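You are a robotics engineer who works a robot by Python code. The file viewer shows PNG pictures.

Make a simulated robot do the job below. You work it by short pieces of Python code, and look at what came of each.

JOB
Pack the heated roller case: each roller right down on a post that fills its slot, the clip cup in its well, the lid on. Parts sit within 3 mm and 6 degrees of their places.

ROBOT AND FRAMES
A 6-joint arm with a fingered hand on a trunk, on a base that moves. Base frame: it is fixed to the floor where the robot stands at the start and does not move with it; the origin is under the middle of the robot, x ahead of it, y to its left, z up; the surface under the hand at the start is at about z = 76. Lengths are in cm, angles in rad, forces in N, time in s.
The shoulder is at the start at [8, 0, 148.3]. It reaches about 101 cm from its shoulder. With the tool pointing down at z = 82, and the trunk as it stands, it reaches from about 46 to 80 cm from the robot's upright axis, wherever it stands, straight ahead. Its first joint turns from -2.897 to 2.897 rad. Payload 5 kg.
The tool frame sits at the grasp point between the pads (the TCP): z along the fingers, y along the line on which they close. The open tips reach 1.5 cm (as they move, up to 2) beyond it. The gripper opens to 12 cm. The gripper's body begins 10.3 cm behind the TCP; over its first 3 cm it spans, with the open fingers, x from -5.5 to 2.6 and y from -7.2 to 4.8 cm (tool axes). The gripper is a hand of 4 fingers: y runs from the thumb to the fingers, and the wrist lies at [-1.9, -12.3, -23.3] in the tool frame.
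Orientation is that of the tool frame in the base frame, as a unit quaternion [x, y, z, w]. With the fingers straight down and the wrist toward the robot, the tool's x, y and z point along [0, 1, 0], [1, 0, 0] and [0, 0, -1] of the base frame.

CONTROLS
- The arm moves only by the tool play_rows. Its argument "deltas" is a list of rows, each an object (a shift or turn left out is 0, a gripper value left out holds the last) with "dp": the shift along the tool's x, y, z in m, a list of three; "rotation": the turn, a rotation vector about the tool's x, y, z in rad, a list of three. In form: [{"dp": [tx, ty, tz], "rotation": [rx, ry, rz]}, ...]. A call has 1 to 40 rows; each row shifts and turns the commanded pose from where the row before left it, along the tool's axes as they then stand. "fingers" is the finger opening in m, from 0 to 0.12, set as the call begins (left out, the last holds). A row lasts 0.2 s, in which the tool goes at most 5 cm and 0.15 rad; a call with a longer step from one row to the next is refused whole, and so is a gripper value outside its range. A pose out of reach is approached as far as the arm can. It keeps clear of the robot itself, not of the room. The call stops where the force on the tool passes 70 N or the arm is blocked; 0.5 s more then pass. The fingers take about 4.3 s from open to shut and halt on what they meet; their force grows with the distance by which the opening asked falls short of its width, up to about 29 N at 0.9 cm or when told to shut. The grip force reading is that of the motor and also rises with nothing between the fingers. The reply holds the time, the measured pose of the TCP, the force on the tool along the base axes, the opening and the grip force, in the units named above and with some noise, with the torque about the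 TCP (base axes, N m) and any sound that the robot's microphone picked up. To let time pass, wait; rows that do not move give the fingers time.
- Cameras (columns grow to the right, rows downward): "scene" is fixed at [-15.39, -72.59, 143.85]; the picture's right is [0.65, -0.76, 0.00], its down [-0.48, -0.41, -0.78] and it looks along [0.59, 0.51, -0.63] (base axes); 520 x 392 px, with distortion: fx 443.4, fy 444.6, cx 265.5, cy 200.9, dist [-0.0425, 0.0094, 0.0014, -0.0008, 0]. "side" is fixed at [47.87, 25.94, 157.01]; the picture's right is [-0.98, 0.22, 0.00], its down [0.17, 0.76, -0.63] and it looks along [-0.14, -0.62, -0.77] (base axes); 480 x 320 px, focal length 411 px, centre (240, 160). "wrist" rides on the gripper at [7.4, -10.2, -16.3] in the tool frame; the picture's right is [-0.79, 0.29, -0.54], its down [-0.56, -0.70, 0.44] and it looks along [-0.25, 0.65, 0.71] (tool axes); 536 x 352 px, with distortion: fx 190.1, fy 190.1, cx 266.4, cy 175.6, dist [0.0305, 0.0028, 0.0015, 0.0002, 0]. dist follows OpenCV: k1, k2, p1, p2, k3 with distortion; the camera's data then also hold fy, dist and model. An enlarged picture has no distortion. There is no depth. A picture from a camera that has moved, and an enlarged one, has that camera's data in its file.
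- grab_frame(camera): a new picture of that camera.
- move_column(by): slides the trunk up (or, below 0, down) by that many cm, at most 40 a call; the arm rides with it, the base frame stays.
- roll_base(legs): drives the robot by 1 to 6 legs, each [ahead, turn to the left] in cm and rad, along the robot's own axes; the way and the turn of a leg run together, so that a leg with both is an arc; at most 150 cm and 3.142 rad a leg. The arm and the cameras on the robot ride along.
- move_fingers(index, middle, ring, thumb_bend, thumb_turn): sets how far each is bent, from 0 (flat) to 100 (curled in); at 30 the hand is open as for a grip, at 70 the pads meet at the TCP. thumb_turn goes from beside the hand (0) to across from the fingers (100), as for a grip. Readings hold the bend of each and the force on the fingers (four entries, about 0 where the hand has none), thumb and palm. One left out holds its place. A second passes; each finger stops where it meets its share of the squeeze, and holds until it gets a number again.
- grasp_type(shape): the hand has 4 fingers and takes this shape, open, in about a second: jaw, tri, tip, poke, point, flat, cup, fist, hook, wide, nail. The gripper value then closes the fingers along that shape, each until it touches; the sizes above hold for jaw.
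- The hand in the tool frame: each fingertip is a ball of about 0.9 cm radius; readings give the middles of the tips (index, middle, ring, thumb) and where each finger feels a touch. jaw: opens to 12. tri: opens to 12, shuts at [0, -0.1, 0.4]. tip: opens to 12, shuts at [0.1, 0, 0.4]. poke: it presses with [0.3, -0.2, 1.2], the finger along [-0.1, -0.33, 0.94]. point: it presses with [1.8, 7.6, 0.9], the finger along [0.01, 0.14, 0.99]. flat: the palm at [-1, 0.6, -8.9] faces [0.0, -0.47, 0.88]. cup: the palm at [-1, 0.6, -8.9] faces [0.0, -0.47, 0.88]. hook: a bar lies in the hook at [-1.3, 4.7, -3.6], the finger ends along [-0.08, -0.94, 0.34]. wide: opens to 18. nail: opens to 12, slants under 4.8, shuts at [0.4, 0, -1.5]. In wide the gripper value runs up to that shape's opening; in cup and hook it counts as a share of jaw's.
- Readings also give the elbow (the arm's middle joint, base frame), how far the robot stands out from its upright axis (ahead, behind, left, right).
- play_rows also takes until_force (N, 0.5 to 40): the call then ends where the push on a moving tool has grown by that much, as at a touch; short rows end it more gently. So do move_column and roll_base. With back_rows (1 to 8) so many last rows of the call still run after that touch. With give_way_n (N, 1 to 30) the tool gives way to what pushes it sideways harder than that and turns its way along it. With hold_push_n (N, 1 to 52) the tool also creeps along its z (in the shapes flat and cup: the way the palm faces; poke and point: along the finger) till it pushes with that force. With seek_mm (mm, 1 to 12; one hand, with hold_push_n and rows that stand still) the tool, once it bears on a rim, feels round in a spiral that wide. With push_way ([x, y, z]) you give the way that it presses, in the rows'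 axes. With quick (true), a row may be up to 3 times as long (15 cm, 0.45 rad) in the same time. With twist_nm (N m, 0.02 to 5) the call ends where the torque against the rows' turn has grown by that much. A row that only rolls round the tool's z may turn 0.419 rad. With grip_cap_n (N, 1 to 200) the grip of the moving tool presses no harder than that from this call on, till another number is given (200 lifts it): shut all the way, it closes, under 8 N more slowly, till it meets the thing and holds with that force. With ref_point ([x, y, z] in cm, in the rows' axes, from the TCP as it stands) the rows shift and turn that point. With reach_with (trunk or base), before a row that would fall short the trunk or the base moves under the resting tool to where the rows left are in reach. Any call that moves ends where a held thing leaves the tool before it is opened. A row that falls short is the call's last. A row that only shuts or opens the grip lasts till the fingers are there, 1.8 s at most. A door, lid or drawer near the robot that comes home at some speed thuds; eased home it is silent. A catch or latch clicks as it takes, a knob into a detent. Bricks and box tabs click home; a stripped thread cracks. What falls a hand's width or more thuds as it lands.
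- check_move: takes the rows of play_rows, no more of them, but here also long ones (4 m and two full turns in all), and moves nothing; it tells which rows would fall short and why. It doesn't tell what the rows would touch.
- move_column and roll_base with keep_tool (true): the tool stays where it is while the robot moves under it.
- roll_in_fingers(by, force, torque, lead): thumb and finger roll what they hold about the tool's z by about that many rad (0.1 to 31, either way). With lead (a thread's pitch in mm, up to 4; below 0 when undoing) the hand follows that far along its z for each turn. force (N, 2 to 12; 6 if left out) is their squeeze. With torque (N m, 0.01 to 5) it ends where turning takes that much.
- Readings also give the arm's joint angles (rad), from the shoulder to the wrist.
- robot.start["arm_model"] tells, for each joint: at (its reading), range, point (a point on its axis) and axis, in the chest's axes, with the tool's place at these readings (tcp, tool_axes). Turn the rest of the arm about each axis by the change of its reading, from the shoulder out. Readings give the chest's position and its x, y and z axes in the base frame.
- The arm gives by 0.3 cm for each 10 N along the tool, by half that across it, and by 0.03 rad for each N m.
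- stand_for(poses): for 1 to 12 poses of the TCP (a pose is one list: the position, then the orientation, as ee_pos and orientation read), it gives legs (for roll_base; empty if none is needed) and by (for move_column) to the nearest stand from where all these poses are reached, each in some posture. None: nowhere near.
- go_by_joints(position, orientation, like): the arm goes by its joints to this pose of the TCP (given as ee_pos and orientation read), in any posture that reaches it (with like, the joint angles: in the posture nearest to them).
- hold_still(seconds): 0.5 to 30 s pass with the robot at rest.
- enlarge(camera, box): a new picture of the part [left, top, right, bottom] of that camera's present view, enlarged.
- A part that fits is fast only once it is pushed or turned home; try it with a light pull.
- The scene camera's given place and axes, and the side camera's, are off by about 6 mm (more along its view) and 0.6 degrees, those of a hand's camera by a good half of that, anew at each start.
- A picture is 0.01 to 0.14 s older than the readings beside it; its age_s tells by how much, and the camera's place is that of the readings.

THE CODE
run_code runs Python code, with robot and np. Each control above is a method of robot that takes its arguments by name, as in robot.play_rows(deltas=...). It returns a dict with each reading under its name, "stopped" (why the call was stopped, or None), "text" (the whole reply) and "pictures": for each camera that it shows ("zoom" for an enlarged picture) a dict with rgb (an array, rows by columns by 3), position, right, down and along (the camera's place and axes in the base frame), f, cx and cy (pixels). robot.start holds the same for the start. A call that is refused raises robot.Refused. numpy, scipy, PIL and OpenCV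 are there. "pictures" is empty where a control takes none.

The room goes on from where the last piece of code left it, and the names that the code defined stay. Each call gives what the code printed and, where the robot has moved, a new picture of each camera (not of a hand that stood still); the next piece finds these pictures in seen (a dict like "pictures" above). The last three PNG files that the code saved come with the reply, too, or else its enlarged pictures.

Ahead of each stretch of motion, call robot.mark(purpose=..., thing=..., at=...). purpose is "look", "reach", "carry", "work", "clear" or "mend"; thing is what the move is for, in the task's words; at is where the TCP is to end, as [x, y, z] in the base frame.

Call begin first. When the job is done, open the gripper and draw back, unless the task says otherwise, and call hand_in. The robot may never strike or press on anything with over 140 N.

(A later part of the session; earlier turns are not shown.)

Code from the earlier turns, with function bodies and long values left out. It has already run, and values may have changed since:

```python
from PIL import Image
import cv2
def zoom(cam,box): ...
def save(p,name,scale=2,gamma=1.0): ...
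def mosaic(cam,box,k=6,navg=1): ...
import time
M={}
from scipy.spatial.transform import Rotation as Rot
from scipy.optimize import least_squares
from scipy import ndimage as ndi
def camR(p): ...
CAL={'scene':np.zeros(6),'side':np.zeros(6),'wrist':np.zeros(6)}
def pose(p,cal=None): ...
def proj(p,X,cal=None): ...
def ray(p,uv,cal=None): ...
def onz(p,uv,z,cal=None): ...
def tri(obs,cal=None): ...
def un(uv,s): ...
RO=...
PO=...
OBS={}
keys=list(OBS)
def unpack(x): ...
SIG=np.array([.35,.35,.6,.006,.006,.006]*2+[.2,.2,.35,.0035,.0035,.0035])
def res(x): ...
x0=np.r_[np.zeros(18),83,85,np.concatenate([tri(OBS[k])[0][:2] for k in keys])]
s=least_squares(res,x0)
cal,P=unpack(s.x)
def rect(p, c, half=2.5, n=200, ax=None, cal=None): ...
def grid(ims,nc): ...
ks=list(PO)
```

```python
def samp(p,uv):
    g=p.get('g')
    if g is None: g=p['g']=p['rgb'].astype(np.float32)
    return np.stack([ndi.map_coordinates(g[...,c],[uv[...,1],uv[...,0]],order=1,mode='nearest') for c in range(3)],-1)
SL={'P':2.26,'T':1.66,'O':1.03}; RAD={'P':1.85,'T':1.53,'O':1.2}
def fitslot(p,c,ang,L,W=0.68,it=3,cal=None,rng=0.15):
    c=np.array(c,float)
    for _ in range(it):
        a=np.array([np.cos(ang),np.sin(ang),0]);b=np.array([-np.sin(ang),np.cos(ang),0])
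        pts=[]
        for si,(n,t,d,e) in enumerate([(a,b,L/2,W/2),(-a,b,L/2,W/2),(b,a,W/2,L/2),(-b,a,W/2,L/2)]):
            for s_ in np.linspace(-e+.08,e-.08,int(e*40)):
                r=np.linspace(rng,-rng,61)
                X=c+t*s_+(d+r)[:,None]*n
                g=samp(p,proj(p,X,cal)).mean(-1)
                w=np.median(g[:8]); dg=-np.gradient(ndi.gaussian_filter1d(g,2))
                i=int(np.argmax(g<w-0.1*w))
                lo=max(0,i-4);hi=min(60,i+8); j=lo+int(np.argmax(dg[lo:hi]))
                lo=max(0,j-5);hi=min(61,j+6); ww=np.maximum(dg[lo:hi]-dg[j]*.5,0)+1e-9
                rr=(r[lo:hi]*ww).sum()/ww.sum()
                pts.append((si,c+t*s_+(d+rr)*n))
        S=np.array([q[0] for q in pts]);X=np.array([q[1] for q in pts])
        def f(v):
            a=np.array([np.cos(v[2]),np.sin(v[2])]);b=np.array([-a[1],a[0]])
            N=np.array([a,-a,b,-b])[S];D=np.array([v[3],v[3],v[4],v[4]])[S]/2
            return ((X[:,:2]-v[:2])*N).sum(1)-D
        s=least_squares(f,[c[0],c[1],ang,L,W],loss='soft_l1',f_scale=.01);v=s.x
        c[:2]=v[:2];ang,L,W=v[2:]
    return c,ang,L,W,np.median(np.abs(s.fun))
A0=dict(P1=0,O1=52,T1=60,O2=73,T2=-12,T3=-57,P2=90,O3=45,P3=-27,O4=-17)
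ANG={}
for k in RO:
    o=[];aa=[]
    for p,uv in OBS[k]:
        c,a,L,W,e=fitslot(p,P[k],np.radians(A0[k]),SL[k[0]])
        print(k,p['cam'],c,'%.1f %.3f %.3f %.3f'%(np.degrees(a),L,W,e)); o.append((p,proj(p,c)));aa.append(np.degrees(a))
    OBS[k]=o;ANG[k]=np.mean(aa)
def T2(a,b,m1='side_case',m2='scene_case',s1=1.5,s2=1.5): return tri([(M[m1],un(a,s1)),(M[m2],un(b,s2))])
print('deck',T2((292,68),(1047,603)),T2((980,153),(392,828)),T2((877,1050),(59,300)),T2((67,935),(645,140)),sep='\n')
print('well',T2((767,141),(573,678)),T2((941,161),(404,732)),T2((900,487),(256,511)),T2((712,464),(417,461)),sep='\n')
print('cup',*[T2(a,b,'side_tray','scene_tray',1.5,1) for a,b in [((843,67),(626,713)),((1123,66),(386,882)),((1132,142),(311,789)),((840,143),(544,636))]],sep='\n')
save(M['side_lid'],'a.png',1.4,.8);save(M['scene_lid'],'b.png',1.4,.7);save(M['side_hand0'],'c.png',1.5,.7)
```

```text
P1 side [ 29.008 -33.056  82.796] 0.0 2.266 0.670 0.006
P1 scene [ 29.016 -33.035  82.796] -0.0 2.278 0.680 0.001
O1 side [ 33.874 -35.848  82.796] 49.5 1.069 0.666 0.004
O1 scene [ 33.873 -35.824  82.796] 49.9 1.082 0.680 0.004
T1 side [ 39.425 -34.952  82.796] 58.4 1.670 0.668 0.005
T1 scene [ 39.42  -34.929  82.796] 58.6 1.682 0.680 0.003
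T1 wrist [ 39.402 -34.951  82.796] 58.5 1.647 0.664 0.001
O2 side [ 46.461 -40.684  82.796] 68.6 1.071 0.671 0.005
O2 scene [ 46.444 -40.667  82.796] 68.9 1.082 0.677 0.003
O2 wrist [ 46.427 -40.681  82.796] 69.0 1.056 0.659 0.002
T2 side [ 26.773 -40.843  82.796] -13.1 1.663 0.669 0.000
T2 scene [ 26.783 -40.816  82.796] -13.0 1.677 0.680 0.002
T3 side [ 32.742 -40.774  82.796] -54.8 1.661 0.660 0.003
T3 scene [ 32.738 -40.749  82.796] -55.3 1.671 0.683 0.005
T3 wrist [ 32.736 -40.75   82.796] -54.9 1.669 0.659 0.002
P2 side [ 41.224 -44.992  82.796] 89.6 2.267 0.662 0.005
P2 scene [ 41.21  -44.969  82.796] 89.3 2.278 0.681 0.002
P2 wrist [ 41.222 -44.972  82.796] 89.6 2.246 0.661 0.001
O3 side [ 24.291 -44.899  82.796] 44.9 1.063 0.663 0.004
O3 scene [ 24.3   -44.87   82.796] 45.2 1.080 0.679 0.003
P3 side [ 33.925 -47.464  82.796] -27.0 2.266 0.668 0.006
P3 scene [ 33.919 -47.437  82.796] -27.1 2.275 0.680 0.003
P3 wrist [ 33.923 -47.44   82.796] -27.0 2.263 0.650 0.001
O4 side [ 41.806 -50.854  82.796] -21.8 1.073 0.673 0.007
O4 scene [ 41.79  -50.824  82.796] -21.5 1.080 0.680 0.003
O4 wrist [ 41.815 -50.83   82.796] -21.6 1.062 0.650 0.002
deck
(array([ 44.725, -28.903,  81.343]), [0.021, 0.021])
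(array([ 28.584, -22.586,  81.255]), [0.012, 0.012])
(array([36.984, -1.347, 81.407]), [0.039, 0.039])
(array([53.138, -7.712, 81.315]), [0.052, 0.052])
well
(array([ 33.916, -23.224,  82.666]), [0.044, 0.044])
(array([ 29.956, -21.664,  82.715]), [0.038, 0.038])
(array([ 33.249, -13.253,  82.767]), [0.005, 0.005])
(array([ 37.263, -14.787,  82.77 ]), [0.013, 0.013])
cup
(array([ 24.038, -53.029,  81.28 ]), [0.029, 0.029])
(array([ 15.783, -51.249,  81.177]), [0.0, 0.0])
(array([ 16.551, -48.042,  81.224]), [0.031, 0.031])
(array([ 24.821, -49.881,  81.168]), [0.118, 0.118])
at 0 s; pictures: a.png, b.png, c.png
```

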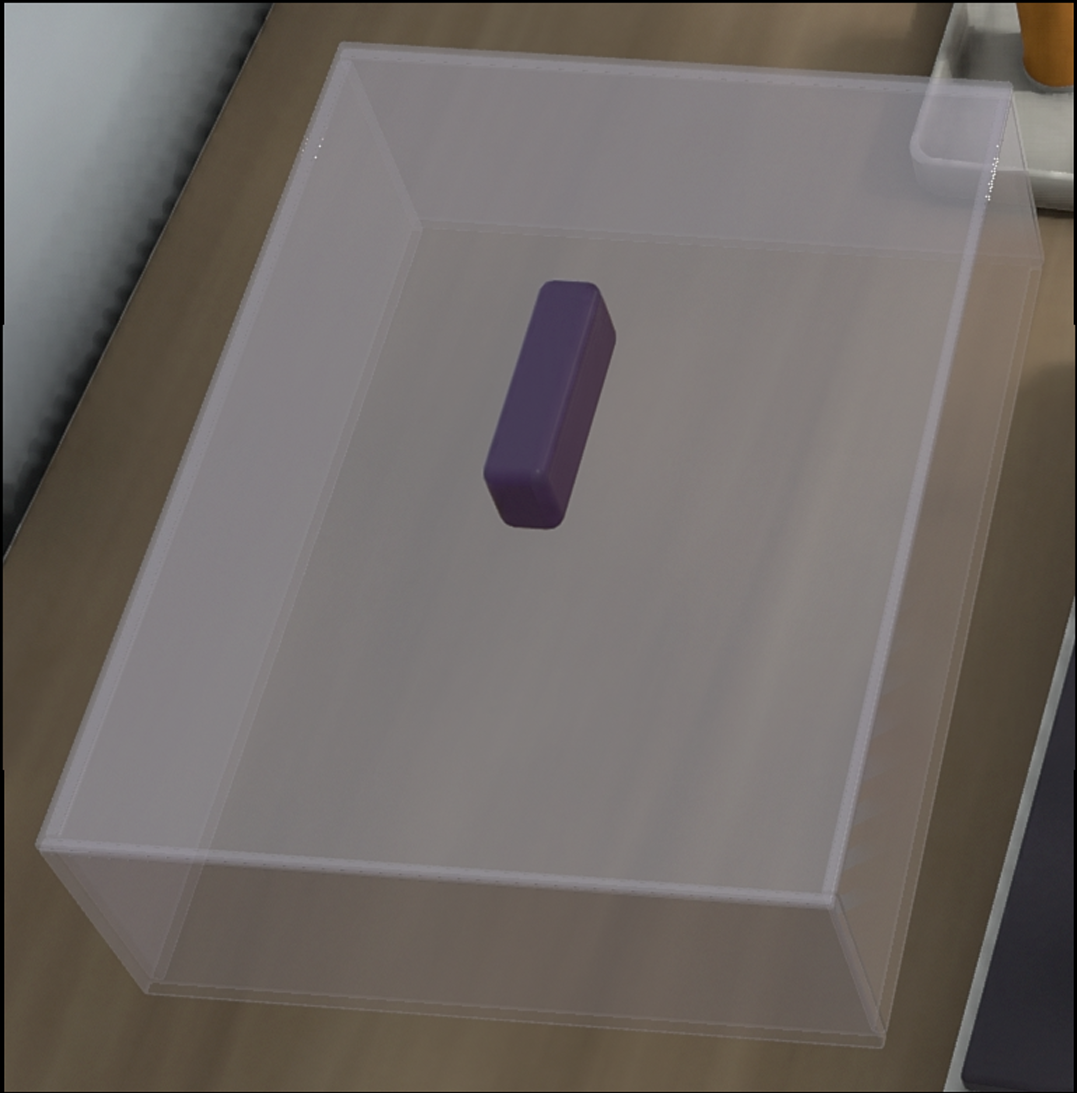

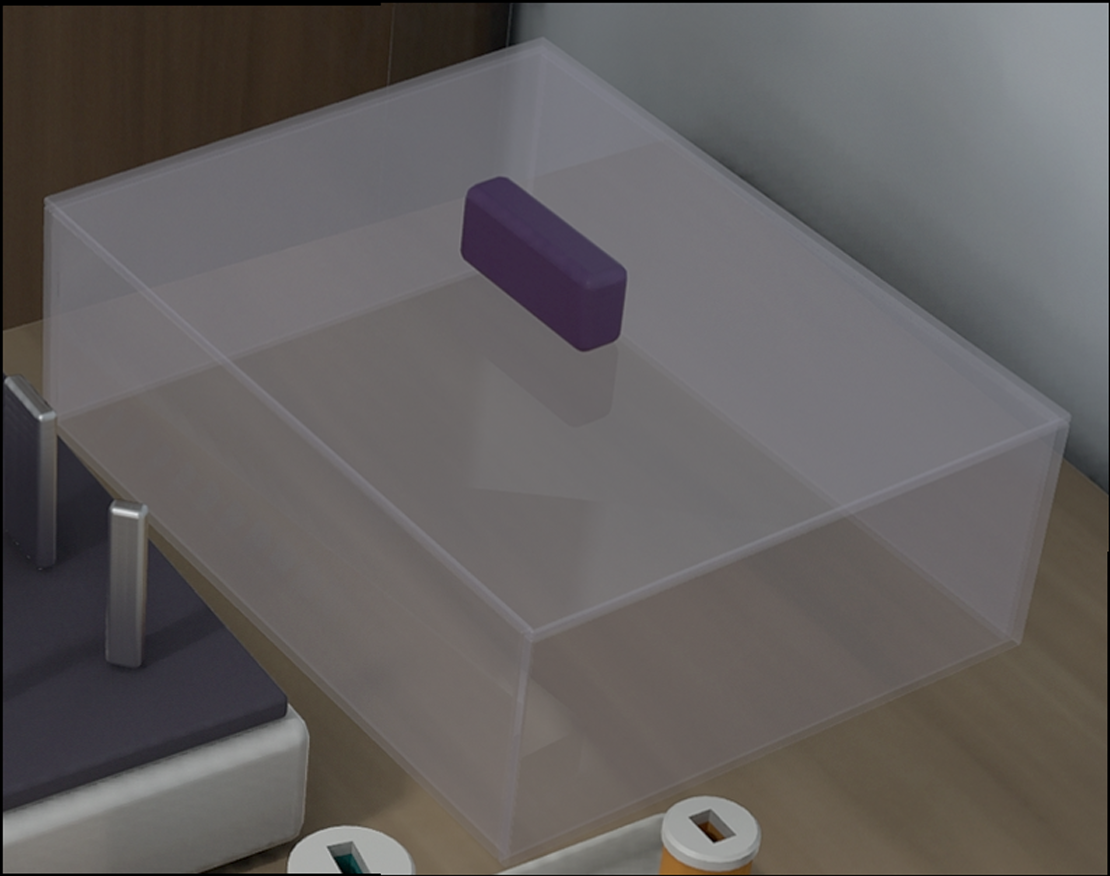

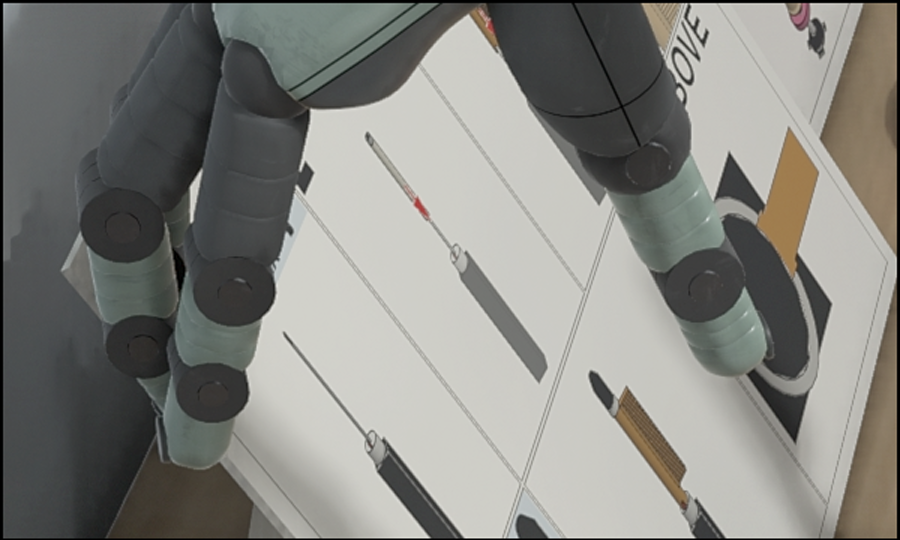

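```python
LIDPTS={'la':[(340,42),(1071,415),(740,386)],'lb':[(1012,83),(531,634),(358,524)],'lc':[(836,904),(44,201),None],'ld':[(36,845),(542,38),(436,50)],
'le':[(1043,259),(505,862),(371,618)],'lf':[(884,1048),(44,420),None],'lg':[(415,219),(1020,644),(709,471)]}
for k,(a,b,c) in LIDPTS.items():
    print(k,tri([(M['side_lid'],un(a,1.4)),(M['scene_lid'],un(b,1.4))]+([(M['wrist0'],un(c,1))] if c else [])))
print('handle',T2((543,377),(543,228),'side_lid','scene_lid',1.4,1.4))
def Rq(r): return Rot.from_quat(r['orientation']).as_matrix()
def tips(r): return np.array(r['ee_pos'])+np.array(r['fingertips'])@Rq(r).T
def canvas(p,s=1.5,g=.7):
    a=(255*(p['rgb']/255.)**g).astype(np.uint8); return cv2.resize(a,None,fx=s,fy=s,interpolation=cv2.INTER_CUBIC)
def poly(a,p,X,s,col=(255,0,0),closed=True):
    uv=((proj(p,X)+.5)*s-.5)*16
    cv2.polylines(a,[np.round(uv).astype(np.int32)],closed,col,1,cv2.LINE_AA,4)
def ball(a,p,c,r,s,col=(255,0,0)):
    C,R=pose(p);d=c-C;d/=np.linalg.norm(d);u=np.cross(d,[0,0,1]);u/=np.linalg.norm(u);v=np.cross(d,u)
    t=np.linspace(0,2*np.pi,40)[:,None]; poly(a,p,c+r*(np.cos(t)*u+np.sin(t)*v),s,col)
for n,m in(('a.png','scene_hand0'),('b.png','side_hand0')):
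    a=canvas(M[m],1.5)
    for t in tips(robot.start): ball(a,M[m],t,.9,1.5)
    Image.fromarray(a).save(n)
AM=robot.start['arm_model']
def fk(q):
    R=np.eye(3);t=np.zeros(3);pts=[]
    for i in range(7):
        p0=np.array(AM['point'][i]); pts.append(R@p0+t)
        ax=np.array(AM['axis'][i])
        if not ax.any(): continue
        Ri=Rot.from_rotvec(ax/np.linalg.norm(ax)*(q[i]-AM['at'][i])).as_matrix()
        t=R@(p0-Ri@p0)+t;R=R@Ri
    return R@np.array(AM['tcp'])+t,R@np.array(AM['tool_axes']).T,np.array(pts)
def Ryaw(deg): return Rot.from_euler('z',deg,degrees=True).as_matrix()@np.array([[0,1,0],[1,0,0],[0,0,-1.]])
LO=np.array(AM['range'])[:,0];HI=np.array(AM['range'])[:,1];IDX=[0,1,3,4,5,6]
def ik(p,R,q0,chest=np.array([0.04,0,148.36])):
    def f(v):
        q=np.zeros(7);q[IDX]=v;pp,RR,_=fk(q)
        return np.r_[pp+chest-p,30*Rot.from_matrix(RR@R.T).as_rotvec()]
    s=least_squares(f,np.clip(np.array(q0)[IDX],LO[IDX]+1e-3,HI[IDX]-1e-3),bounds=(LO[IDX],HI[IDX]),xtol=1e-5,ftol=1e-5,max_nfev=40)
    q=np.zeros(7);q[IDX]=s.x;return q,np.linalg.norm(s.fun)
q0=robot.start['joint angles']
for nm,p in(('tray',[34,-42,82]),('case',[42,-14,87]),('caseup',[42,-14,96])):
    for sg in(1,-1):
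        q=q0
        for y in range(0,sg*181,sg*20):
            q,e=ik(np.array(p),Ryaw(y),q)
            print(nm,y,q[IDX],'%.1f'%e,'elbow',fk(q)[2][3]+[0,0,148.4])
            if e>2:break
```

```text
la (array([ 65.653, -39.559,  84.276]), [0.063, 0.041, 0.093])
lb (array([ 48.034, -33.977,  84.312]), [0.016, 0.037, 0.043])
lc (array([ 55.148, -11.236,  84.256]), [0.025, 0.025])
ld (array([ 72.852, -16.84 ,  84.211]), [0.04, 0.109, 0.116])
le (array([ 48.059, -33.895,  76.319]), [0.015, 0.049, 0.05])
lf (array([ 55.213, -11.238,  76.235]), [0.023, 0.023])
lg (array([ 65.71 , -39.592,  76.17 ]), [0.031, 0.062, 0.085])
handle (array([ 60.385, -25.344,  86.856]), [0.024, 0.024])
tray 0 [ 1.269  0.205  1.362  0.624 -1.388 -1.33 ] 0.0 elbow [ 11.572 -11.501 109.332]
tray 20 [ 1.267  0.324  1.192  0.645 -1.554 -1.64 ] 0.0 elbow [ 12.969 -15.851 111.049]
tray 40 [ 1.238  0.449  0.996  0.601 -1.684 -1.939] 0.0 elbow [ 14.912 -19.982 113.418]
tray 60 [ 1.19   0.576  0.78   0.503 -1.765 -2.242] 0.0 elbow [ 17.443 -23.567 116.368]
tray 80 [ 1.129  0.703  0.542  0.364 -1.783 -2.547] 0.0 elbow [ 20.498 -26.446 119.854]
tray 100 [ 1.062  0.866  0.208  0.2   -1.689 -2.847] 0.1 elbow [ 24.316 -29.245 124.973]
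tray 120 [ 0.969  0.784  0.39   0.038 -1.807 -3.002] 2.3 elbow [ 25.823 -25.929 122.314]
tray 0 [ 1.269  0.205  1.362  0.624 -1.388 -1.33 ] 0.0 elbow [ 11.572 -11.501 109.332]
tray -20 [ 1.237  0.099  1.499  0.524 -1.205 -0.98 ] 0.0 elbow [ 10.57   -7.421 108.276]
tray -40 [ 1.165  0.019  1.594  0.319 -1.043 -0.547] 0.0 elbow [  9.818  -4.236 107.773]
tray -60 [ 1.06  -0.022  1.64   0.009 -0.972 -0.015] 0.0 elbow [  9.432  -2.555 107.617]
tray -80 [ 0.944 -0.016  1.632 -0.31  -1.043  0.53 ] 0.0 elbow [  9.883  -2.595 107.638]
tray -100 [ 0.846  0.038  1.572 -0.525 -1.221  0.984] 0.0 elbow [ 11.564  -4.019 107.867]
tray -120 [ 0.785  0.126  1.465 -0.627 -1.431  1.348] 0.0 elbow [ 14.327  -6.315 108.505]
tray -140 [ 0.763  0.237  1.318 -0.642 -1.624  1.668] 0.0 elbow [ 17.606  -9.176 109.736]
tray -160 [ 0.774  0.358  1.14  -0.587 -1.775  1.979] 0.0 elbow [ 20.793 -12.486 111.637]
tray -180 [ 0.809  0.484  0.938 -0.473 -1.868  2.296] 0.0 elbow [ 23.435 -16.162 114.173]
case 0 [ 0.635 -0.272  2.02   0.389 -1.228 -0.669] 0.0 elbow [  2.174   4.3   108.151]
case 20 [ 0.715 -0.181  1.943  0.56  -1.436 -1.048] 0.0 elbow [  5.323   2.334 107.661]
case 40 [ 0.737 -0.076  1.843  0.641 -1.646 -1.345] 0.0 elbow [  8.541  -0.483 107.516]
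case 60 [ 0.716  0.027  1.73   0.659 -1.835 -1.61 ] 0.0 elbow [ 11.742  -3.244 107.814]
case 80 [ 0.665  0.12   1.618  0.622 -1.997 -1.872] 0.0 elbow [ 14.859  -5.371 108.454]
case 100 [ 0.579  0.173  1.49   0.523 -2.007 -2.156] 3.6 elbow [ 17.05   -5.901 108.969]
case 0 [ 0.635 -0.272  2.02   0.389 -1.228 -0.669] 0.0 elbow [  2.174   4.3   108.151]
case -20 [ 0.491 -0.329  2.063  0.096 -1.095 -0.158] 0.0 elbow [ -0.383   4.497 108.625]
case -40 [ 0.315 -0.333  2.066 -0.25  -1.135  0.419] 0.0 elbow [ -1.189   3.011 108.664]
case -60 [ 0.165 -0.283  2.028 -0.499 -1.331  0.899] 0.0 elbow [  0.45    1.268 108.229]
case -80 [ 0.075 -0.195  1.956 -0.622 -1.576  1.258] 0.0 elbow [  3.904   0.322 107.715]
case -100 [ 0.046 -0.091  1.858 -0.66  -1.804  1.553] 0.0 elbow [  8.131   0.008 107.51 ]
case -120 [ 0.063  0.013  1.746 -0.633 -1.997  1.833] 0.0 elbow [ 12.386  -0.261 107.747]
case -140 [ 0.131  0.063  1.627 -0.537 -2.007  2.134] 3.8 elbow [ 14.343  -0.821 108.015]
caseup 0 [ 0.635 -0.225  2.251  0.366 -1.487 -0.564] 0.0 elbow [  3.716   3.164 107.854]
caseup 20 [ 0.715 -0.132  2.168  0.557 -1.668 -0.903] 0.0 elbow [  6.828   1.026 107.538]
caseup 40 [ 0.737 -0.029  2.063  0.671 -1.859 -1.179] 0.0 elbow [  9.992  -1.8   107.599]
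caseup 60 [ 0.711  0.059  1.948  0.718 -2.007 -1.437] 0.8 elbow [ 12.736  -4.07  107.993]
caseup 80 [ 0.637  0.083  1.846  0.681 -2.007 -1.714] 5.4 elbow [ 13.789  -4.275 108.152]
caseup 0 [ 0.635 -0.225  2.251  0.366 -1.487 -0.564] 0.0 elbow [  3.716   3.164 107.854]
caseup -20 [ 0.491 -0.284  2.298  0.087 -1.374 -0.131] 0.0 elbow [  1.211   3.644 108.237]
caseup -40 [ 0.316 -0.288  2.301 -0.23  -1.408  0.349] 0.0 elbow [  0.521   2.453 108.27 ]
caseup -60 [ 0.165 -0.236  2.26  -0.483 -1.577  0.767] 0.0 elbow [  2.323   0.957 107.914]
caseup -80 [ 0.075 -0.146  2.182 -0.641 -1.798  1.095] 0.0 elbow [  5.887   0.173 107.564]
caseup -100 [ 0.047 -0.045  2.079 -0.72  -2.007  1.373] 0.1 elbow [ 10.016  -0.081 107.56 ]
caseup -120 [ 0.098 -0.031  1.983 -0.689 -2.007  1.671] 4.9 elbow [ 10.571  -0.239 107.592]
at 0 s; pictures: a.png, b.png
```

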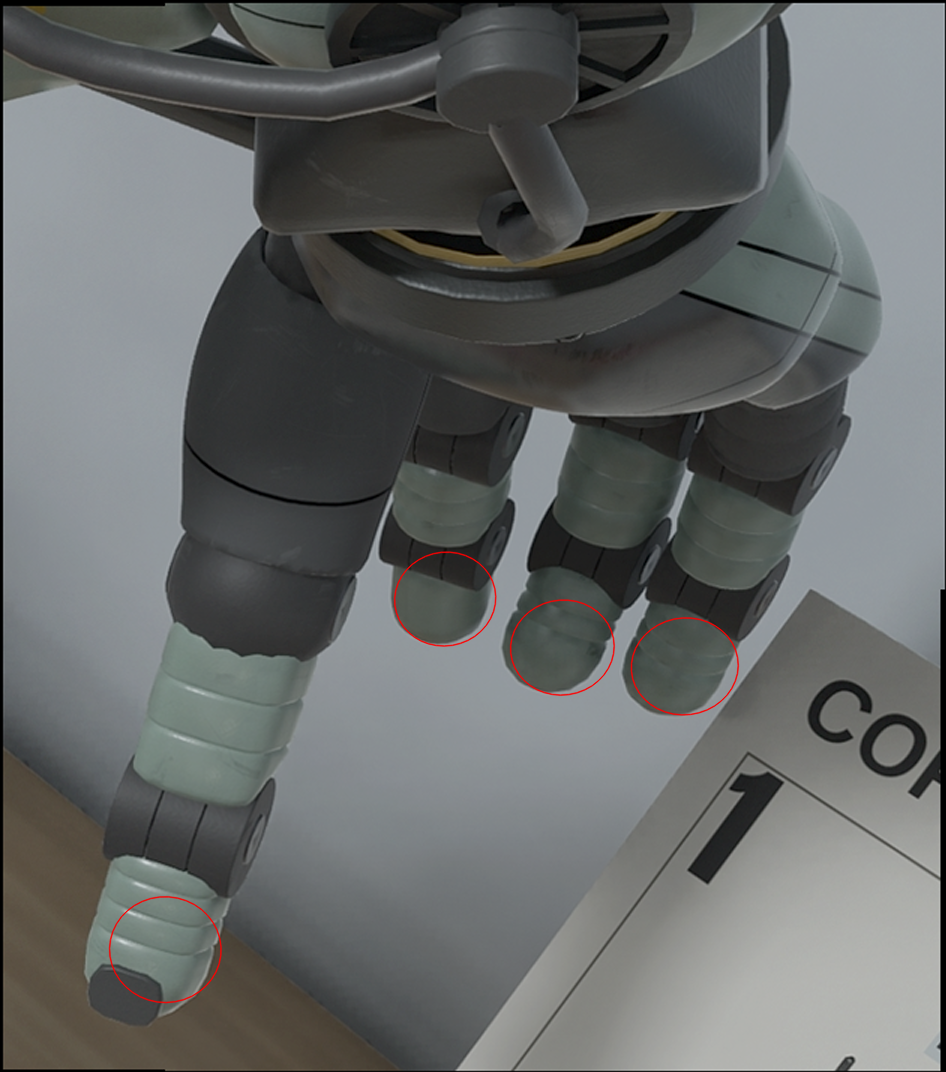

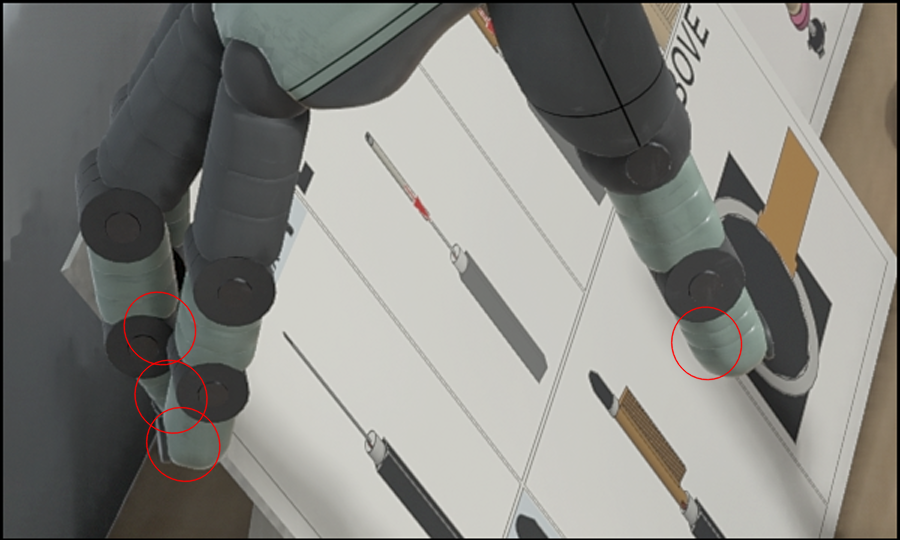

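```python
cur=robot.start
def rows_for(p0,R0,poses):
    rows=[];p=np.array(p0,float);R=R0
    for pp,RR in poses:
        rows.append({'dp':(R.T@(np.array(pp)-p)/100).tolist(),'rotation':Rot.from_matrix(R.T@RR).as_rotvec().tolist()});p=np.array(pp,float);R=RR
    return rows
def chk(poses):
    return robot.check_move(deltas=rows_for(cur['ee_pos'],Rq(cur),poses))
r=chk([([42,-14,96],Ryaw(0))]);print(r)
r=chk([([37,-10,96],Ryaw(-30))]);print(r)
r=chk([([37,-10,96],Ryaw(40))]);print(r)
```

```text
{'stopped': None, 'text': 'every row is in reach\nfingertips at the last pose, as now bent (base frame): [[48.7, -13.2, 95.7], [48.8, -15.4, 95.6], [48.8, -17.6, 96.1], [35.0, -14.0, 96.0]]', 'every row is in reach': '', 'fingertips at the last pose, as now bent (base frame)': [[48.7, -13.2, 95.7], [48.8, -15.4, 95.6], [48.8, -17.6, 96.1], [35.0, -14.0, 96.0]], 'pictures': {}}
{'stopped': None, 'text': "would fall short: row 1 (row 1: the arm would meet the robot's body; short by 8.5 cm and 0.087 rad; no clear posture reaches the last pose from here; it does with the base -10.0 cm ahead and 0.0 to the left; it does with the tool turned by [0.14, 0.227, 0.0] rad about the base axes; with reach_with the robot looks for a place from which the rows are in reach)\nfingertips at the last pose, as now bent (base frame): [[43.2, -12.7, 95.8], [42.2, -14.7, 95.7], [41.1, -16.6, 96.2], [31.0, -6.6, 96.0]]", 'would fall short': "row 1 (row 1: the arm would meet the robot's body; short by 8.5 cm and 0.087 rad; no clear posture reaches the last pose from here; it does with the base -10.0 cm ahead and 0.0 to the left; it does with the tool turned by [0.14, 0.227, 0.0] rad about the base axes; with reach_with the robot looks for a place from which the rows are in reach)", 'fingertips at the last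 pose, as now bent (base frame)': [[43.2, -12.7, 95.8], [42.2, -14.7, 95.7], [41.1, -16.6, 96.2], [31.0, -6.6, 96.0]], 'pictures': {}}
{'stopped': None, 'text': 'every row is in reach\nfingertips at the last pose, as now bent (base frame): [[41.6, -5.0, 95.8], [43.1, -6.7, 95.7], [44.5, -8.4, 96.2], [31.6, -14.5, 96.0]]', 'every row is in reach': '', 'fingertips at the last pose, as now bent (base frame)': [[41.6, -5.0, 95.8], [43.1, -6.7, 95.7], [44.5, -8.4, 96.2], [31.6, -14.5, 96.0]], 'pictures': {}}
at 0 s; pictures: scene, wrist, side
```

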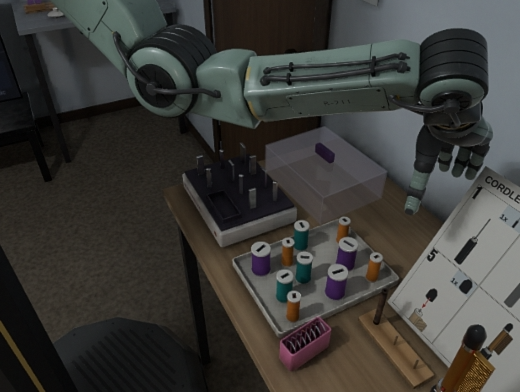

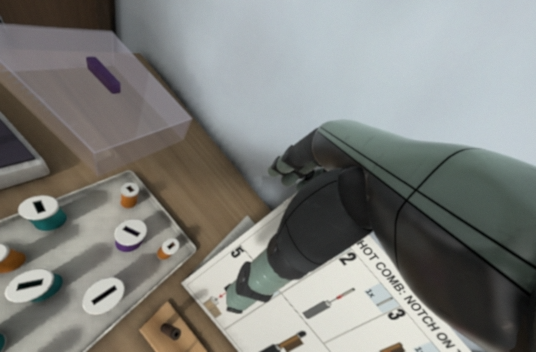

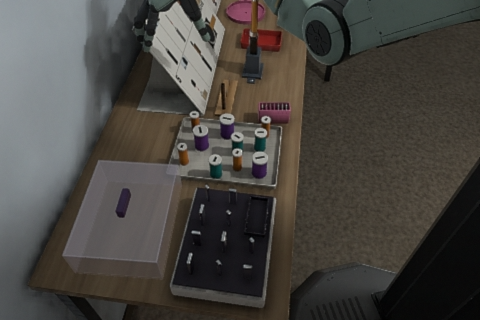

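```python
t0=time.time()
yaws=list(range(-120,91,15))
print('   ',' '.join('%4d'%y for y in yaws))
P['well']=np.array([33.6,-18.23,82.7]);P['cup']=np.array([20.3,-50.55,81.2]);P['lid']=np.array([60.42,-25.4,86.8]);P['case']=np.array([40.86,-15.14,81.3])
for k,zs in [('s1',(95,87)),('m1',(95,87)),('l3',(95,87)),('l2',(95,87)),('s3',(95,87)),('m3',(95,87)),('well',(94,86)),('case',(101,90)),('lid',(101,86)),('P1',(95,82)),('O4',(95,82)),('cup',(92,80))]:
    o=[]
    for y in yaws:
        r=chk([([42,-35,95],Ryaw(y))]+[([*P[k][:2],z],Ryaw(y)) for z in zs])
        o.append('  ok' if 'every row' in r['text'] else ('body' if 'body' in r['text'] else '   -'))
    print(k.ljust(4),' '.join(o),time.time()-t0)
    if time.time()-t0>100:break
```

```text
-120 -105  -90  -75  -60  -45  -30  -15    0   15   30   45   60   75   90
s1     ok   ok   ok   ok   ok   ok   ok   ok   ok   ok   ok   ok    -    -    - 2.4316930770874023
m1      -   ok   ok   ok body body   ok   ok   ok   ok   ok   ok    -    -    - 5.669909238815308
l3      -    -   ok   ok   ok   ok   ok   ok   ok   ok   ok   ok    -    -    - 8.622060060501099
l2      -    -   ok   ok   ok body body body body   ok   ok   ok    -    -    - 11.814191818237305
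s3      -    -   ok body body body body body body body   ok   ok    -    -    - 16.250879764556885
m3      -    -    - body body body body body body body body   ok    -    -    - 20.460519552230835
well    -   ok body body body body body body   ok   ok   ok    -    -    -    - 24.392872095108032
case    -    -   ok   ok body body body body   ok   ok   ok    -    -    -    - 27.87395215034485
lid     -   ok   ok   ok   ok   ok   ok   ok   ok   ok   ok   ok    -    -    - 30.48868680000305
P1     ok   ok   ok   ok   ok   ok   ok   ok   ok   ok    -    -    -    -    - 32.978487730026245
O4     ok   ok   ok   ok   ok   ok   ok   ok   ok   ok    -    -    -    -    - 35.92879295349121
cup    ok   ok   ok   ok   ok   ok   ok   ok   ok   ok   ok    -    -    -    - 39.852569341659546
at 0 s; pictures: scene, wrist, side
```

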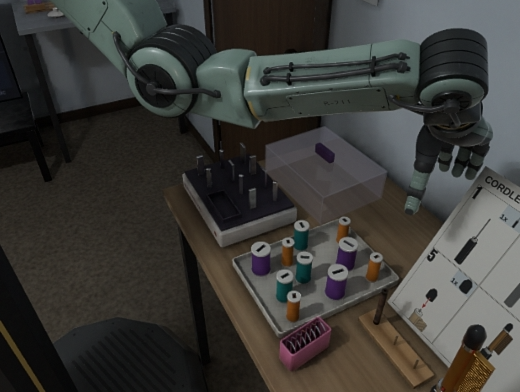

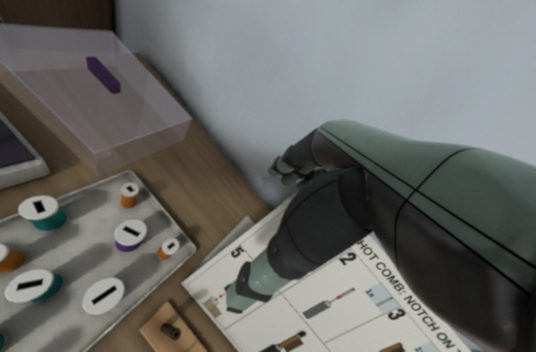

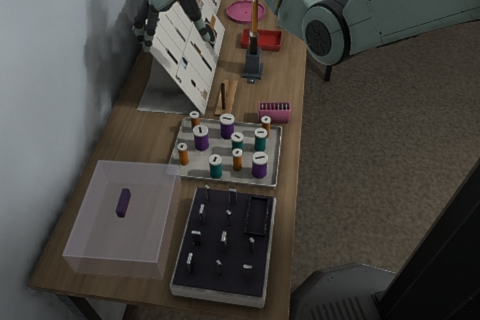

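```python
M['scene_card']=mosaic('scene',[350,150,520,392],k=3); M['side_card']=mosaic('side',[125,0,290,130],k=4)
save(M['scene_card'],'a.png',1.5,.7);save(M['side_card'],'b.png',1.5,.7);save(robot.grab_frame(camera='scene')['pictures']['scene'],'c.png',2,.5)
```

```text
at 0 s; pictures: a.png, b.png, c.png
```

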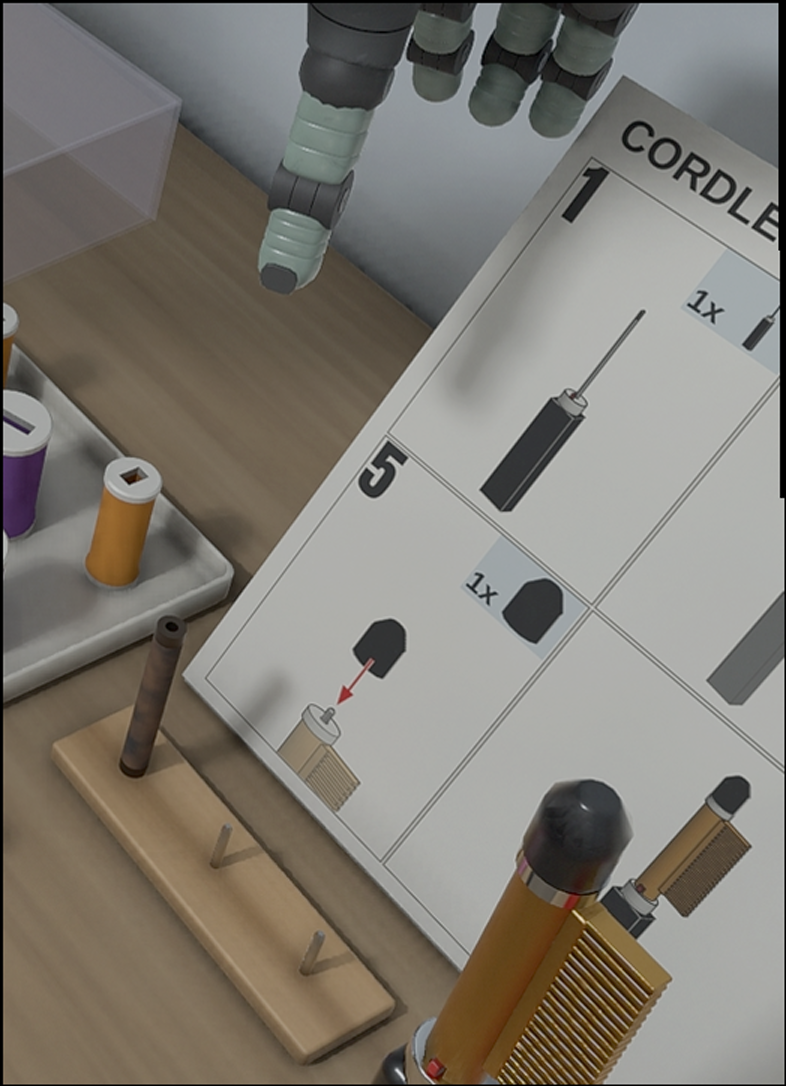

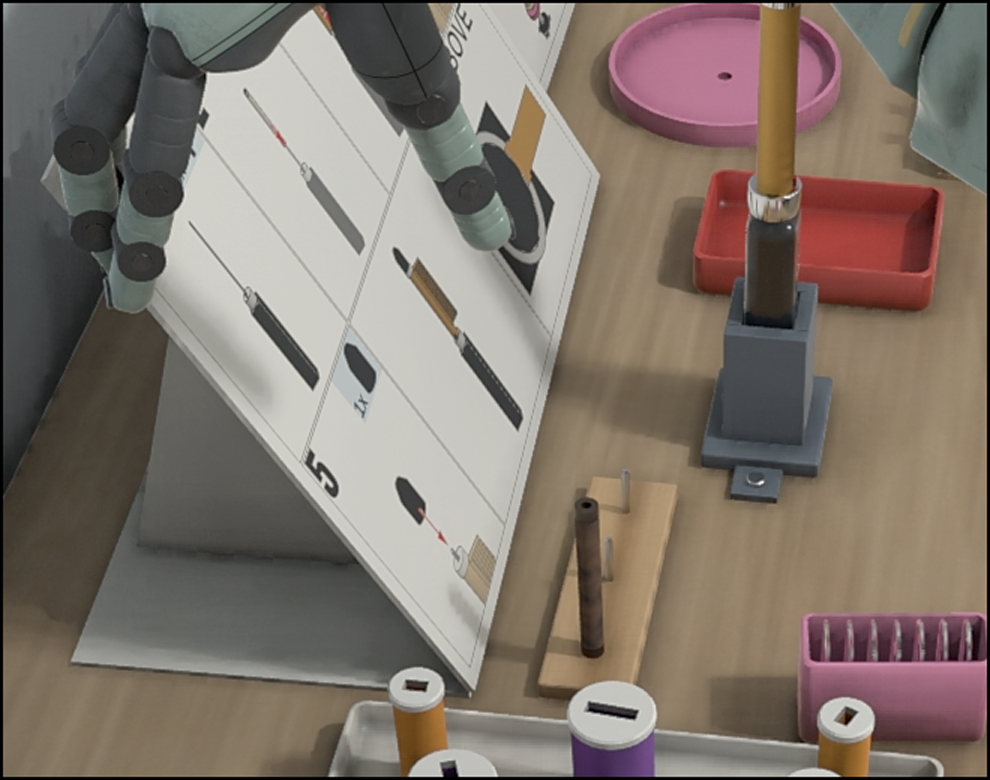

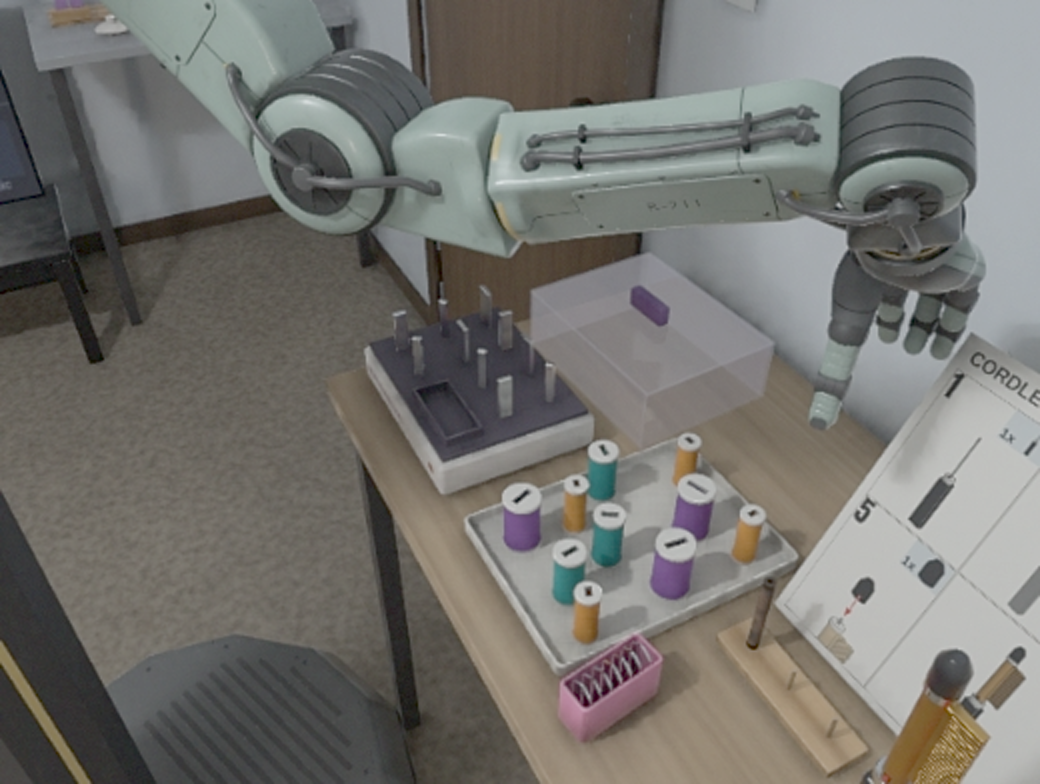

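```python
for n,a,b in [('cardtop',(50,168),(624,76)),('cardbot',(475,686),(183,677)),('rodtop',(587,504),(171,627))]:
    print(n,T2(a,b,'side_card','scene_card'))
C,d=ray(M['scene_card'],un((590,795),1.5)); 
for z in(100,104,108,112): X=onz(M['scene_card'],un((590,795),1.5),z); print('comb',X,proj(M['side_card'],X)*1.5)
print('comb base',onz(M['side_card'],un((770,420),1.5),77))
plan=[('O1','s3',23.5),('P1','l2',23.5),('T3','m3',23.5),('T1','m2',23.5),('T2','m1',23.5),('T2','m1',-66.5),('P2','l1',23.5),('P2','l1',-66.5),('P3','l3',23.5),('O4','s1',-66.5),('O3','s4',23.5)]
PA={'l':68.5,'m':-21.5,'s':113.5}
def wrap(a,c=0): return (a-c+90)%180-90+c
for ch in ([-12,0,148.4],[-15,0,148.4]):
    print(ch)
    for k,po,y in plan:
        yp=wrap(y-(PA[po[0]]-ANG[k]),-30); o=[]
        for kk,yy,z in((k,yp,82),(k,yp,92),(po,y,95),(po,y,87)):
            q,e=ik(np.array([*P[kk][:2],z]),Ryaw(yy),[.7,.2,0,1.4,0,-1.3,0],np.array(ch)); o.append('e%.1f q2 %.2f el %.2f w %.2f'%(e,q[1],q[3],q[5]))
        print(k,po,round(yp),y,' | '.join(o))
    for kk,yy,z in(('lid',-17,86),('lid',-17,100),('case',-21,100),('case',-21,90),('well',-21,85),('cup',-103,80)):
        q,e=ik(np.array([*P[kk][:2],z]),Ryaw(yy),[.7,.2,0,1.4,0,-1.3,0],np.array(ch)); print(kk,q,'%.1f'%e)
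for kk,yy in(('l2',0),('l2',15),('l2',-60),('m1',-45),('m1',-30),('s3',15),('s3',30)):
    print(kk,yy,ik(np.array([*P[kk][:2],87]),Ryaw(yy),[.7,.2,0,1.4,0,-1.3,0]))
```

```text
cardtop (array([ 52.554, -61.308, 102.866]), [0.115, 0.115])
cardbot (array([ 38.607, -56.228,  76.861]), [0.069, 0.069])
rodtop (array([ 32.893, -56.995,  86.031]), [0.027, 0.027])
comb [ 23.443 -71.799 100.   ] [720.441   8.243]
comb [ 19.868 -71.882 104.   ] [802.157 -89.819]
comb [ 16.294 -71.964 108.   ] [ 887.895 -192.708]
comb [ 12.719 -72.047 112.   ] [ 977.959 -300.789]
comb base [ 20.601 -71.799  77.   ]
[-12, 0, 148.4]
O1 s3 -40 23.5 e0.0 q2 0.05 el 1.55 w -0.97 | e0.0 q2 0.07 el 1.83 w -1.26 | e0.0 q2 -0.04 el 2.04 w -1.58 | e0.0 q2 -0.08 el 1.84 w -1.37
P1 l2 -45 23.5 e0.0 q2 -0.09 el 1.70 w -0.97 | e0.0 q2 -0.07 el 1.98 w -1.27 | e0.0 q2 0.09 el 1.89 w -1.55 | e0.0 q2 0.06 el 1.70 w -1.35
T3 m3 -10 23.5 e0.0 q2 0.24 el 1.32 w -1.15 | e0.0 q2 0.24 el 1.60 w -1.41 | e0.0 q2 -0.05 el 2.05 w -1.51 | e0.0 q2 -0.08 el 1.85 w -1.30
T1 m2 -77 23.5 e0.0 q2 0.18 el 1.39 w -1.14 | e0.0 q2 0.19 el 1.67 w -1.39 | e0.0 q2 0.22 el 1.72 w -1.51 | e0.0 q2 0.19 el 1.53 w -1.31
T2 m1 32 23.5 e0.0 q2 0.42 el 1.04 w -1.57 | e0.0 q2 0.40 el 1.37 w -1.82 | e0.0 q2 0.16 el 1.81 w -1.66 | e0.0 q2 0.12 el 1.61 w -1.47
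T2 m1 -58 -66.5 e0.0 q2 0.02 el 1.59 w -0.97 | e0.0 q2 0.04 el 1.87 w -1.26 | e0.0 q2 0.02 el 1.98 w -1.53 | e0.0 q2 -0.02 el 1.78 w -1.32
P2 l1 44 23.5 e3.4 q2 0.89 el 0.21 w -1.23 | e0.0 q2 0.90 el 0.46 w -1.51 | e0.0 q2 0.24 el 1.69 w -1.56 | e0.0 q2 0.21 el 1.49 w -1.36
P2 l1 -46 -66.5 e0.0 q2 0.36 el 1.14 w -0.85 | e0.0 q2 0.35 el 1.45 w -1.15 | e0.0 q2 0.16 el 1.80 w -1.55 | e0.0 q2 0.13 el 1.61 w -1.35
P3 l3 -72 23.5 e0.0 q2 0.27 el 1.26 w -0.96 | e0.0 q2 0.27 el 1.56 w -1.24 | e0.0 q2 0.21 el 1.73 w -1.46 | e0.0 q2 0.18 el 1.53 w -1.26
O4 s1 -22 -66.5 e0.0 q2 0.62 el 0.70 w -0.82 | e0.0 q2 0.55 el 1.12 w -1.14 | e0.0 q2 0.15 el 1.82 w -1.50 | e0.0 q2 0.12 el 1.62 w -1.30
O3 s4 -45 23.5 e0.0 q2 0.09 el 1.50 w -0.99 | e0.0 q2 0.11 el 1.78 w -1.28 | e0.0 q2 0.09 el 1.90 w -1.50 | e0.0 q2 0.05 el 1.70 w -1.29
lid [ 0.427  0.517  0.     1.001  0.102 -0.879 -0.169] 0.0
lid [ 0.427  0.532  0.     1.389  0.082 -1.28  -0.127] 0.0
case [ 0.367  0.017  0.     2.138  0.    -1.51  -0.   ] 0.0
case [ 0.367 -0.063  0.     1.916  0.    -1.208 -0.   ] 0.0
well [ 0.552 -0.201  0.     1.901  0.127 -1.066 -0.21 ] 0.0
cup [ 0.987  0.204  0.     1.302 -0.515 -1.087  0.956] 0.0
[-15, 0, 148.4]
O1 s3 -40 23.5 e0.0 q2 0.10 el 1.49 w -0.95 | e0.0 q2 0.12 el 1.77 w -1.24 | e0.0 q2 0.03 el 1.97 w -1.55 | e0.0 q2 -0.01 el 1.77 w -1.35
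P1 l2 -45 23.5 e0.0 q2 -0.04 el 1.65 w -0.97 | e0.0 q2 -0.02 el 1.93 w -1.26 | e0.0 q2 0.15 el 1.81 w -1.52 | e0.0 q2 0.12 el 1.62 w -1.32
T3 m3 -10 23.5 e0.0 q2 0.28 el 1.25 w -1.11 | e0.0 q2 0.28 el 1.55 w -1.37 | e0.0 q2 0.02 el 1.97 w -1.50 | e0.0 q2 -0.02 el 1.78 w -1.28
T1 m2 -77 23.5 e0.0 q2 0.25 el 1.29 w -1.13 | e0.0 q2 0.26 el 1.58 w -1.39 | e0.0 q2 0.28 el 1.63 w -1.47 | e0.0 q2 0.26 el 1.43 w -1.28
T2 m1 32 23.5 e0.0 q2 0.46 el 0.98 w -1.52 | e0.0 q2 0.43 el 1.32 w -1.77 | e0.0 q2 0.21 el 1.74 w -1.62 | e0.0 q2 0.18 el 1.54 w -1.43
T2 m1 -58 -66.5 e0.0 q2 0.06 el 1.54 w -0.96 | e0.0 q2 0.08 el 1.81 w -1.25 | e0.0 q2 0.09 el 1.90 w -1.53 | e0.0 q2 0.05 el 1.70 w -1.32
P2 l1 44 23.5 e4.5 q2 0.90 el 0.21 w -1.19 | e0.7 q2 1.02 el 0.21 w -1.37 | e0.0 q2 0.30 el 1.61 w -1.52 | e0.0 q2 0.28 el 1.40 w -1.32
P2 l1 -46 -66.5 e0.0 q2 0.42 el 1.04 w -0.81 | e0.0 q2 0.40 el 1.36 w -1.12 | e0.0 q2 0.23 el 1.71 w -1.54 | e0.0 q2 0.20 el 1.51 w -1.34
P3 l3 -72 23.5 e0.0 q2 0.33 el 1.18 w -0.94 | e0.0 q2 0.33 el 1.48 w -1.23 | e0.0 q2 0.28 el 1.64 w -1.43 | e0.0 q2 0.26 el 1.44 w -1.22
O4 s1 -22 -66.5 e0.0 q2 0.72 el 0.50 w -0.72 | e0.0 q2 0.60 el 1.03 w -1.09 | e0.0 q2 0.22 el 1.73 w -1.49 | e0.0 q2 0.19 el 1.53 w -1.29
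O3 s4 -45 23.5 e0.0 q2 0.13 el 1.46 w -0.97 | e0.0 q2 0.14 el 1.74 w -1.26 | e0.0 q2 0.15 el 1.82 w -1.47 | e0.0 q2 0.12 el 1.62 w -1.26
lid [ 0.406  0.619  0.     0.823  0.092 -0.801 -0.151] 0.0
lid [ 0.406  0.605  0.     1.261  0.07  -1.224 -0.111] 0.0
case [ 0.339  0.082  0.     2.061 -0.017 -1.497  0.024] 0.0
case [ 0.339  0.006  0.     1.842 -0.018 -1.202  0.029] 0.0
well [ 0.503 -0.137  0.     1.843  0.094 -1.067 -0.155] 0.0
cup [ 0.935  0.252  0.     1.237 -0.539 -1.098  1.017] 0.0
l2 0 (array([ 0.594, -0.296,  0.   ,  2.038,  0.369, -1.208, -0.631]), np.float64(1.5489582493465973e-09))
l2 15 (array([ 0.666, -0.231,  0.   ,  1.987,  0.515, -1.361, -0.935]), np.float64(2.7577153781818863e-14))
l2 -60 (array([ 0.112, -0.291,  0.   ,  2.035, -0.519, -1.355,  0.947]), np.float64(5.856269128899497e-11))
m1 -45 (array([ 0.665, -0.319,  0.   ,  2.055, -0.081, -1.096,  0.133]), np.float64(2.5666707541063753e-10))
m1 -30 (array([ 0.79 , -0.3  ,  0.   ,  2.041,  0.177, -1.119, -0.292]), np.float64(2.3212004446376062e-10))
s3 15 (array([ 0.734, -0.362,  0.   ,  2.086,  0.542, -1.368, -1.01 ]), np.float64(2.0713636479115642e-14))
s3 30 (array([ 0.769, -0.283,  0.   ,  2.028,  0.617, -1.547, -1.244]), np.float64(8.415994784607685e-09))
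at 0 s; pictures: none, as the robot has not moved
```

```python
def show(r,full=False):
    R=Rq(r); yaw=np.degrees(np.arctan2(R[1,1],R[0,1]))
    print('t',r['t'],'pos',r['ee_pos'],'yaw %.1f'%yaw,'zax',R[:,2],'F',r['wrist_force'],'T',r['ft_torque'],'gap',r['finger_gap'],'grip',r['gripper_force'],'ff',r['finger forces'],'stop',r['stopped'])
    print('   tips',r['fingertips'],'bend',r['bend'])
    ex={k:v for k,v in r.items() if k not in robot.start}
    if ex: print('   ',ex)
robot.mark(purpose='reach',thing='rollers on the tray',at=[33,-56.4,101.3])
cur=robot.roll_base(legs=[[-11,0]]); print(cur['text'])
cur=robot.grasp_type(shape='tri'); print(cur['text'])
```

```text
t: 1.6
ee_pos: [32.87, -56.44, 101.43]
orientation: [0.707, 0.707, 0.0, 0.001]
wrist_force: [0.0, 0.5, 1.0]
ft_torque: [-0.01, -0.05, 0.01]
finger_gap: 11.96
gripper_force: 0.1
shape: jaw
bend: [30.0, 30.0, 30.0, 30.0, 97.0]
finger forces: [0.0, 0.0, 0.0, 0.0, 0.0, 0.0]
fingertips: [[0.87, 6.78, 0.44], [-1.42, 6.92, 0.57], [-3.58, 6.92, -0.03], [-0.03, -7.1, 0.17]]
joint angles: [1.187, 0.698, 0.0, 1.136, 0.592, -1.56, -1.11]
elbow: [7.98, -27.15, 119.52]
trunk travel left (down, up): [-76.3, 7.7]
robot x, y, heading: [-10.94, 0.08, 0.004]
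stands out: [52.9, 29.6, 33.8, 63.6]
chest position: [-11.05, -0.02, 148.24]
chest axes: [[1.0, -0.0002, 0.0014], [0.0002, 1.0, 0.0002], [-0.0014, -0.0002, 1.0]]
t: 2.5
ee_pos: [32.91, -56.46, 101.39]
orientation: [0.707, 0.707, 0.0, 0.001]
wrist_force: [0.3, -0.2, -0.8]
ft_torque: [0.02, 0.02, 0.0]
finger_gap: 11.87
gripper_force: 0.0
shape: tri
bend: [31.0, 30.0, 93.0, 30.0, 97.0]
finger forces: [0.0, 0.1, 0.0, 0.0, 0.0, 0.0]
fingertips: [[1.15, 6.8, 0.42], [-1.09, 6.88, 0.44], [-3.28, -0.8, -6.12], [-0.03, -7.1, 0.17]]
joint angles: [1.187, 0.696, 0.0, 1.136, 0.592, -1.56, -1.108]
elbow: [7.98, -27.15, 119.52]
trunk travel left (down, up): [-76.3, 7.7]
robot x, y, heading: [-10.93, 0.08, 0.004]
stands out: [53.1, 29.6, 33.8, 63.6]
chest position: [-10.85, -0.08, 148.35]
chest axes: [[1.0, -0.0001, -0.0001], [0.0001, 1.0, 0.0002], [0.0001, -0.0002, 1.0]]
at 3 s; pictures: scene, wrist, side
```

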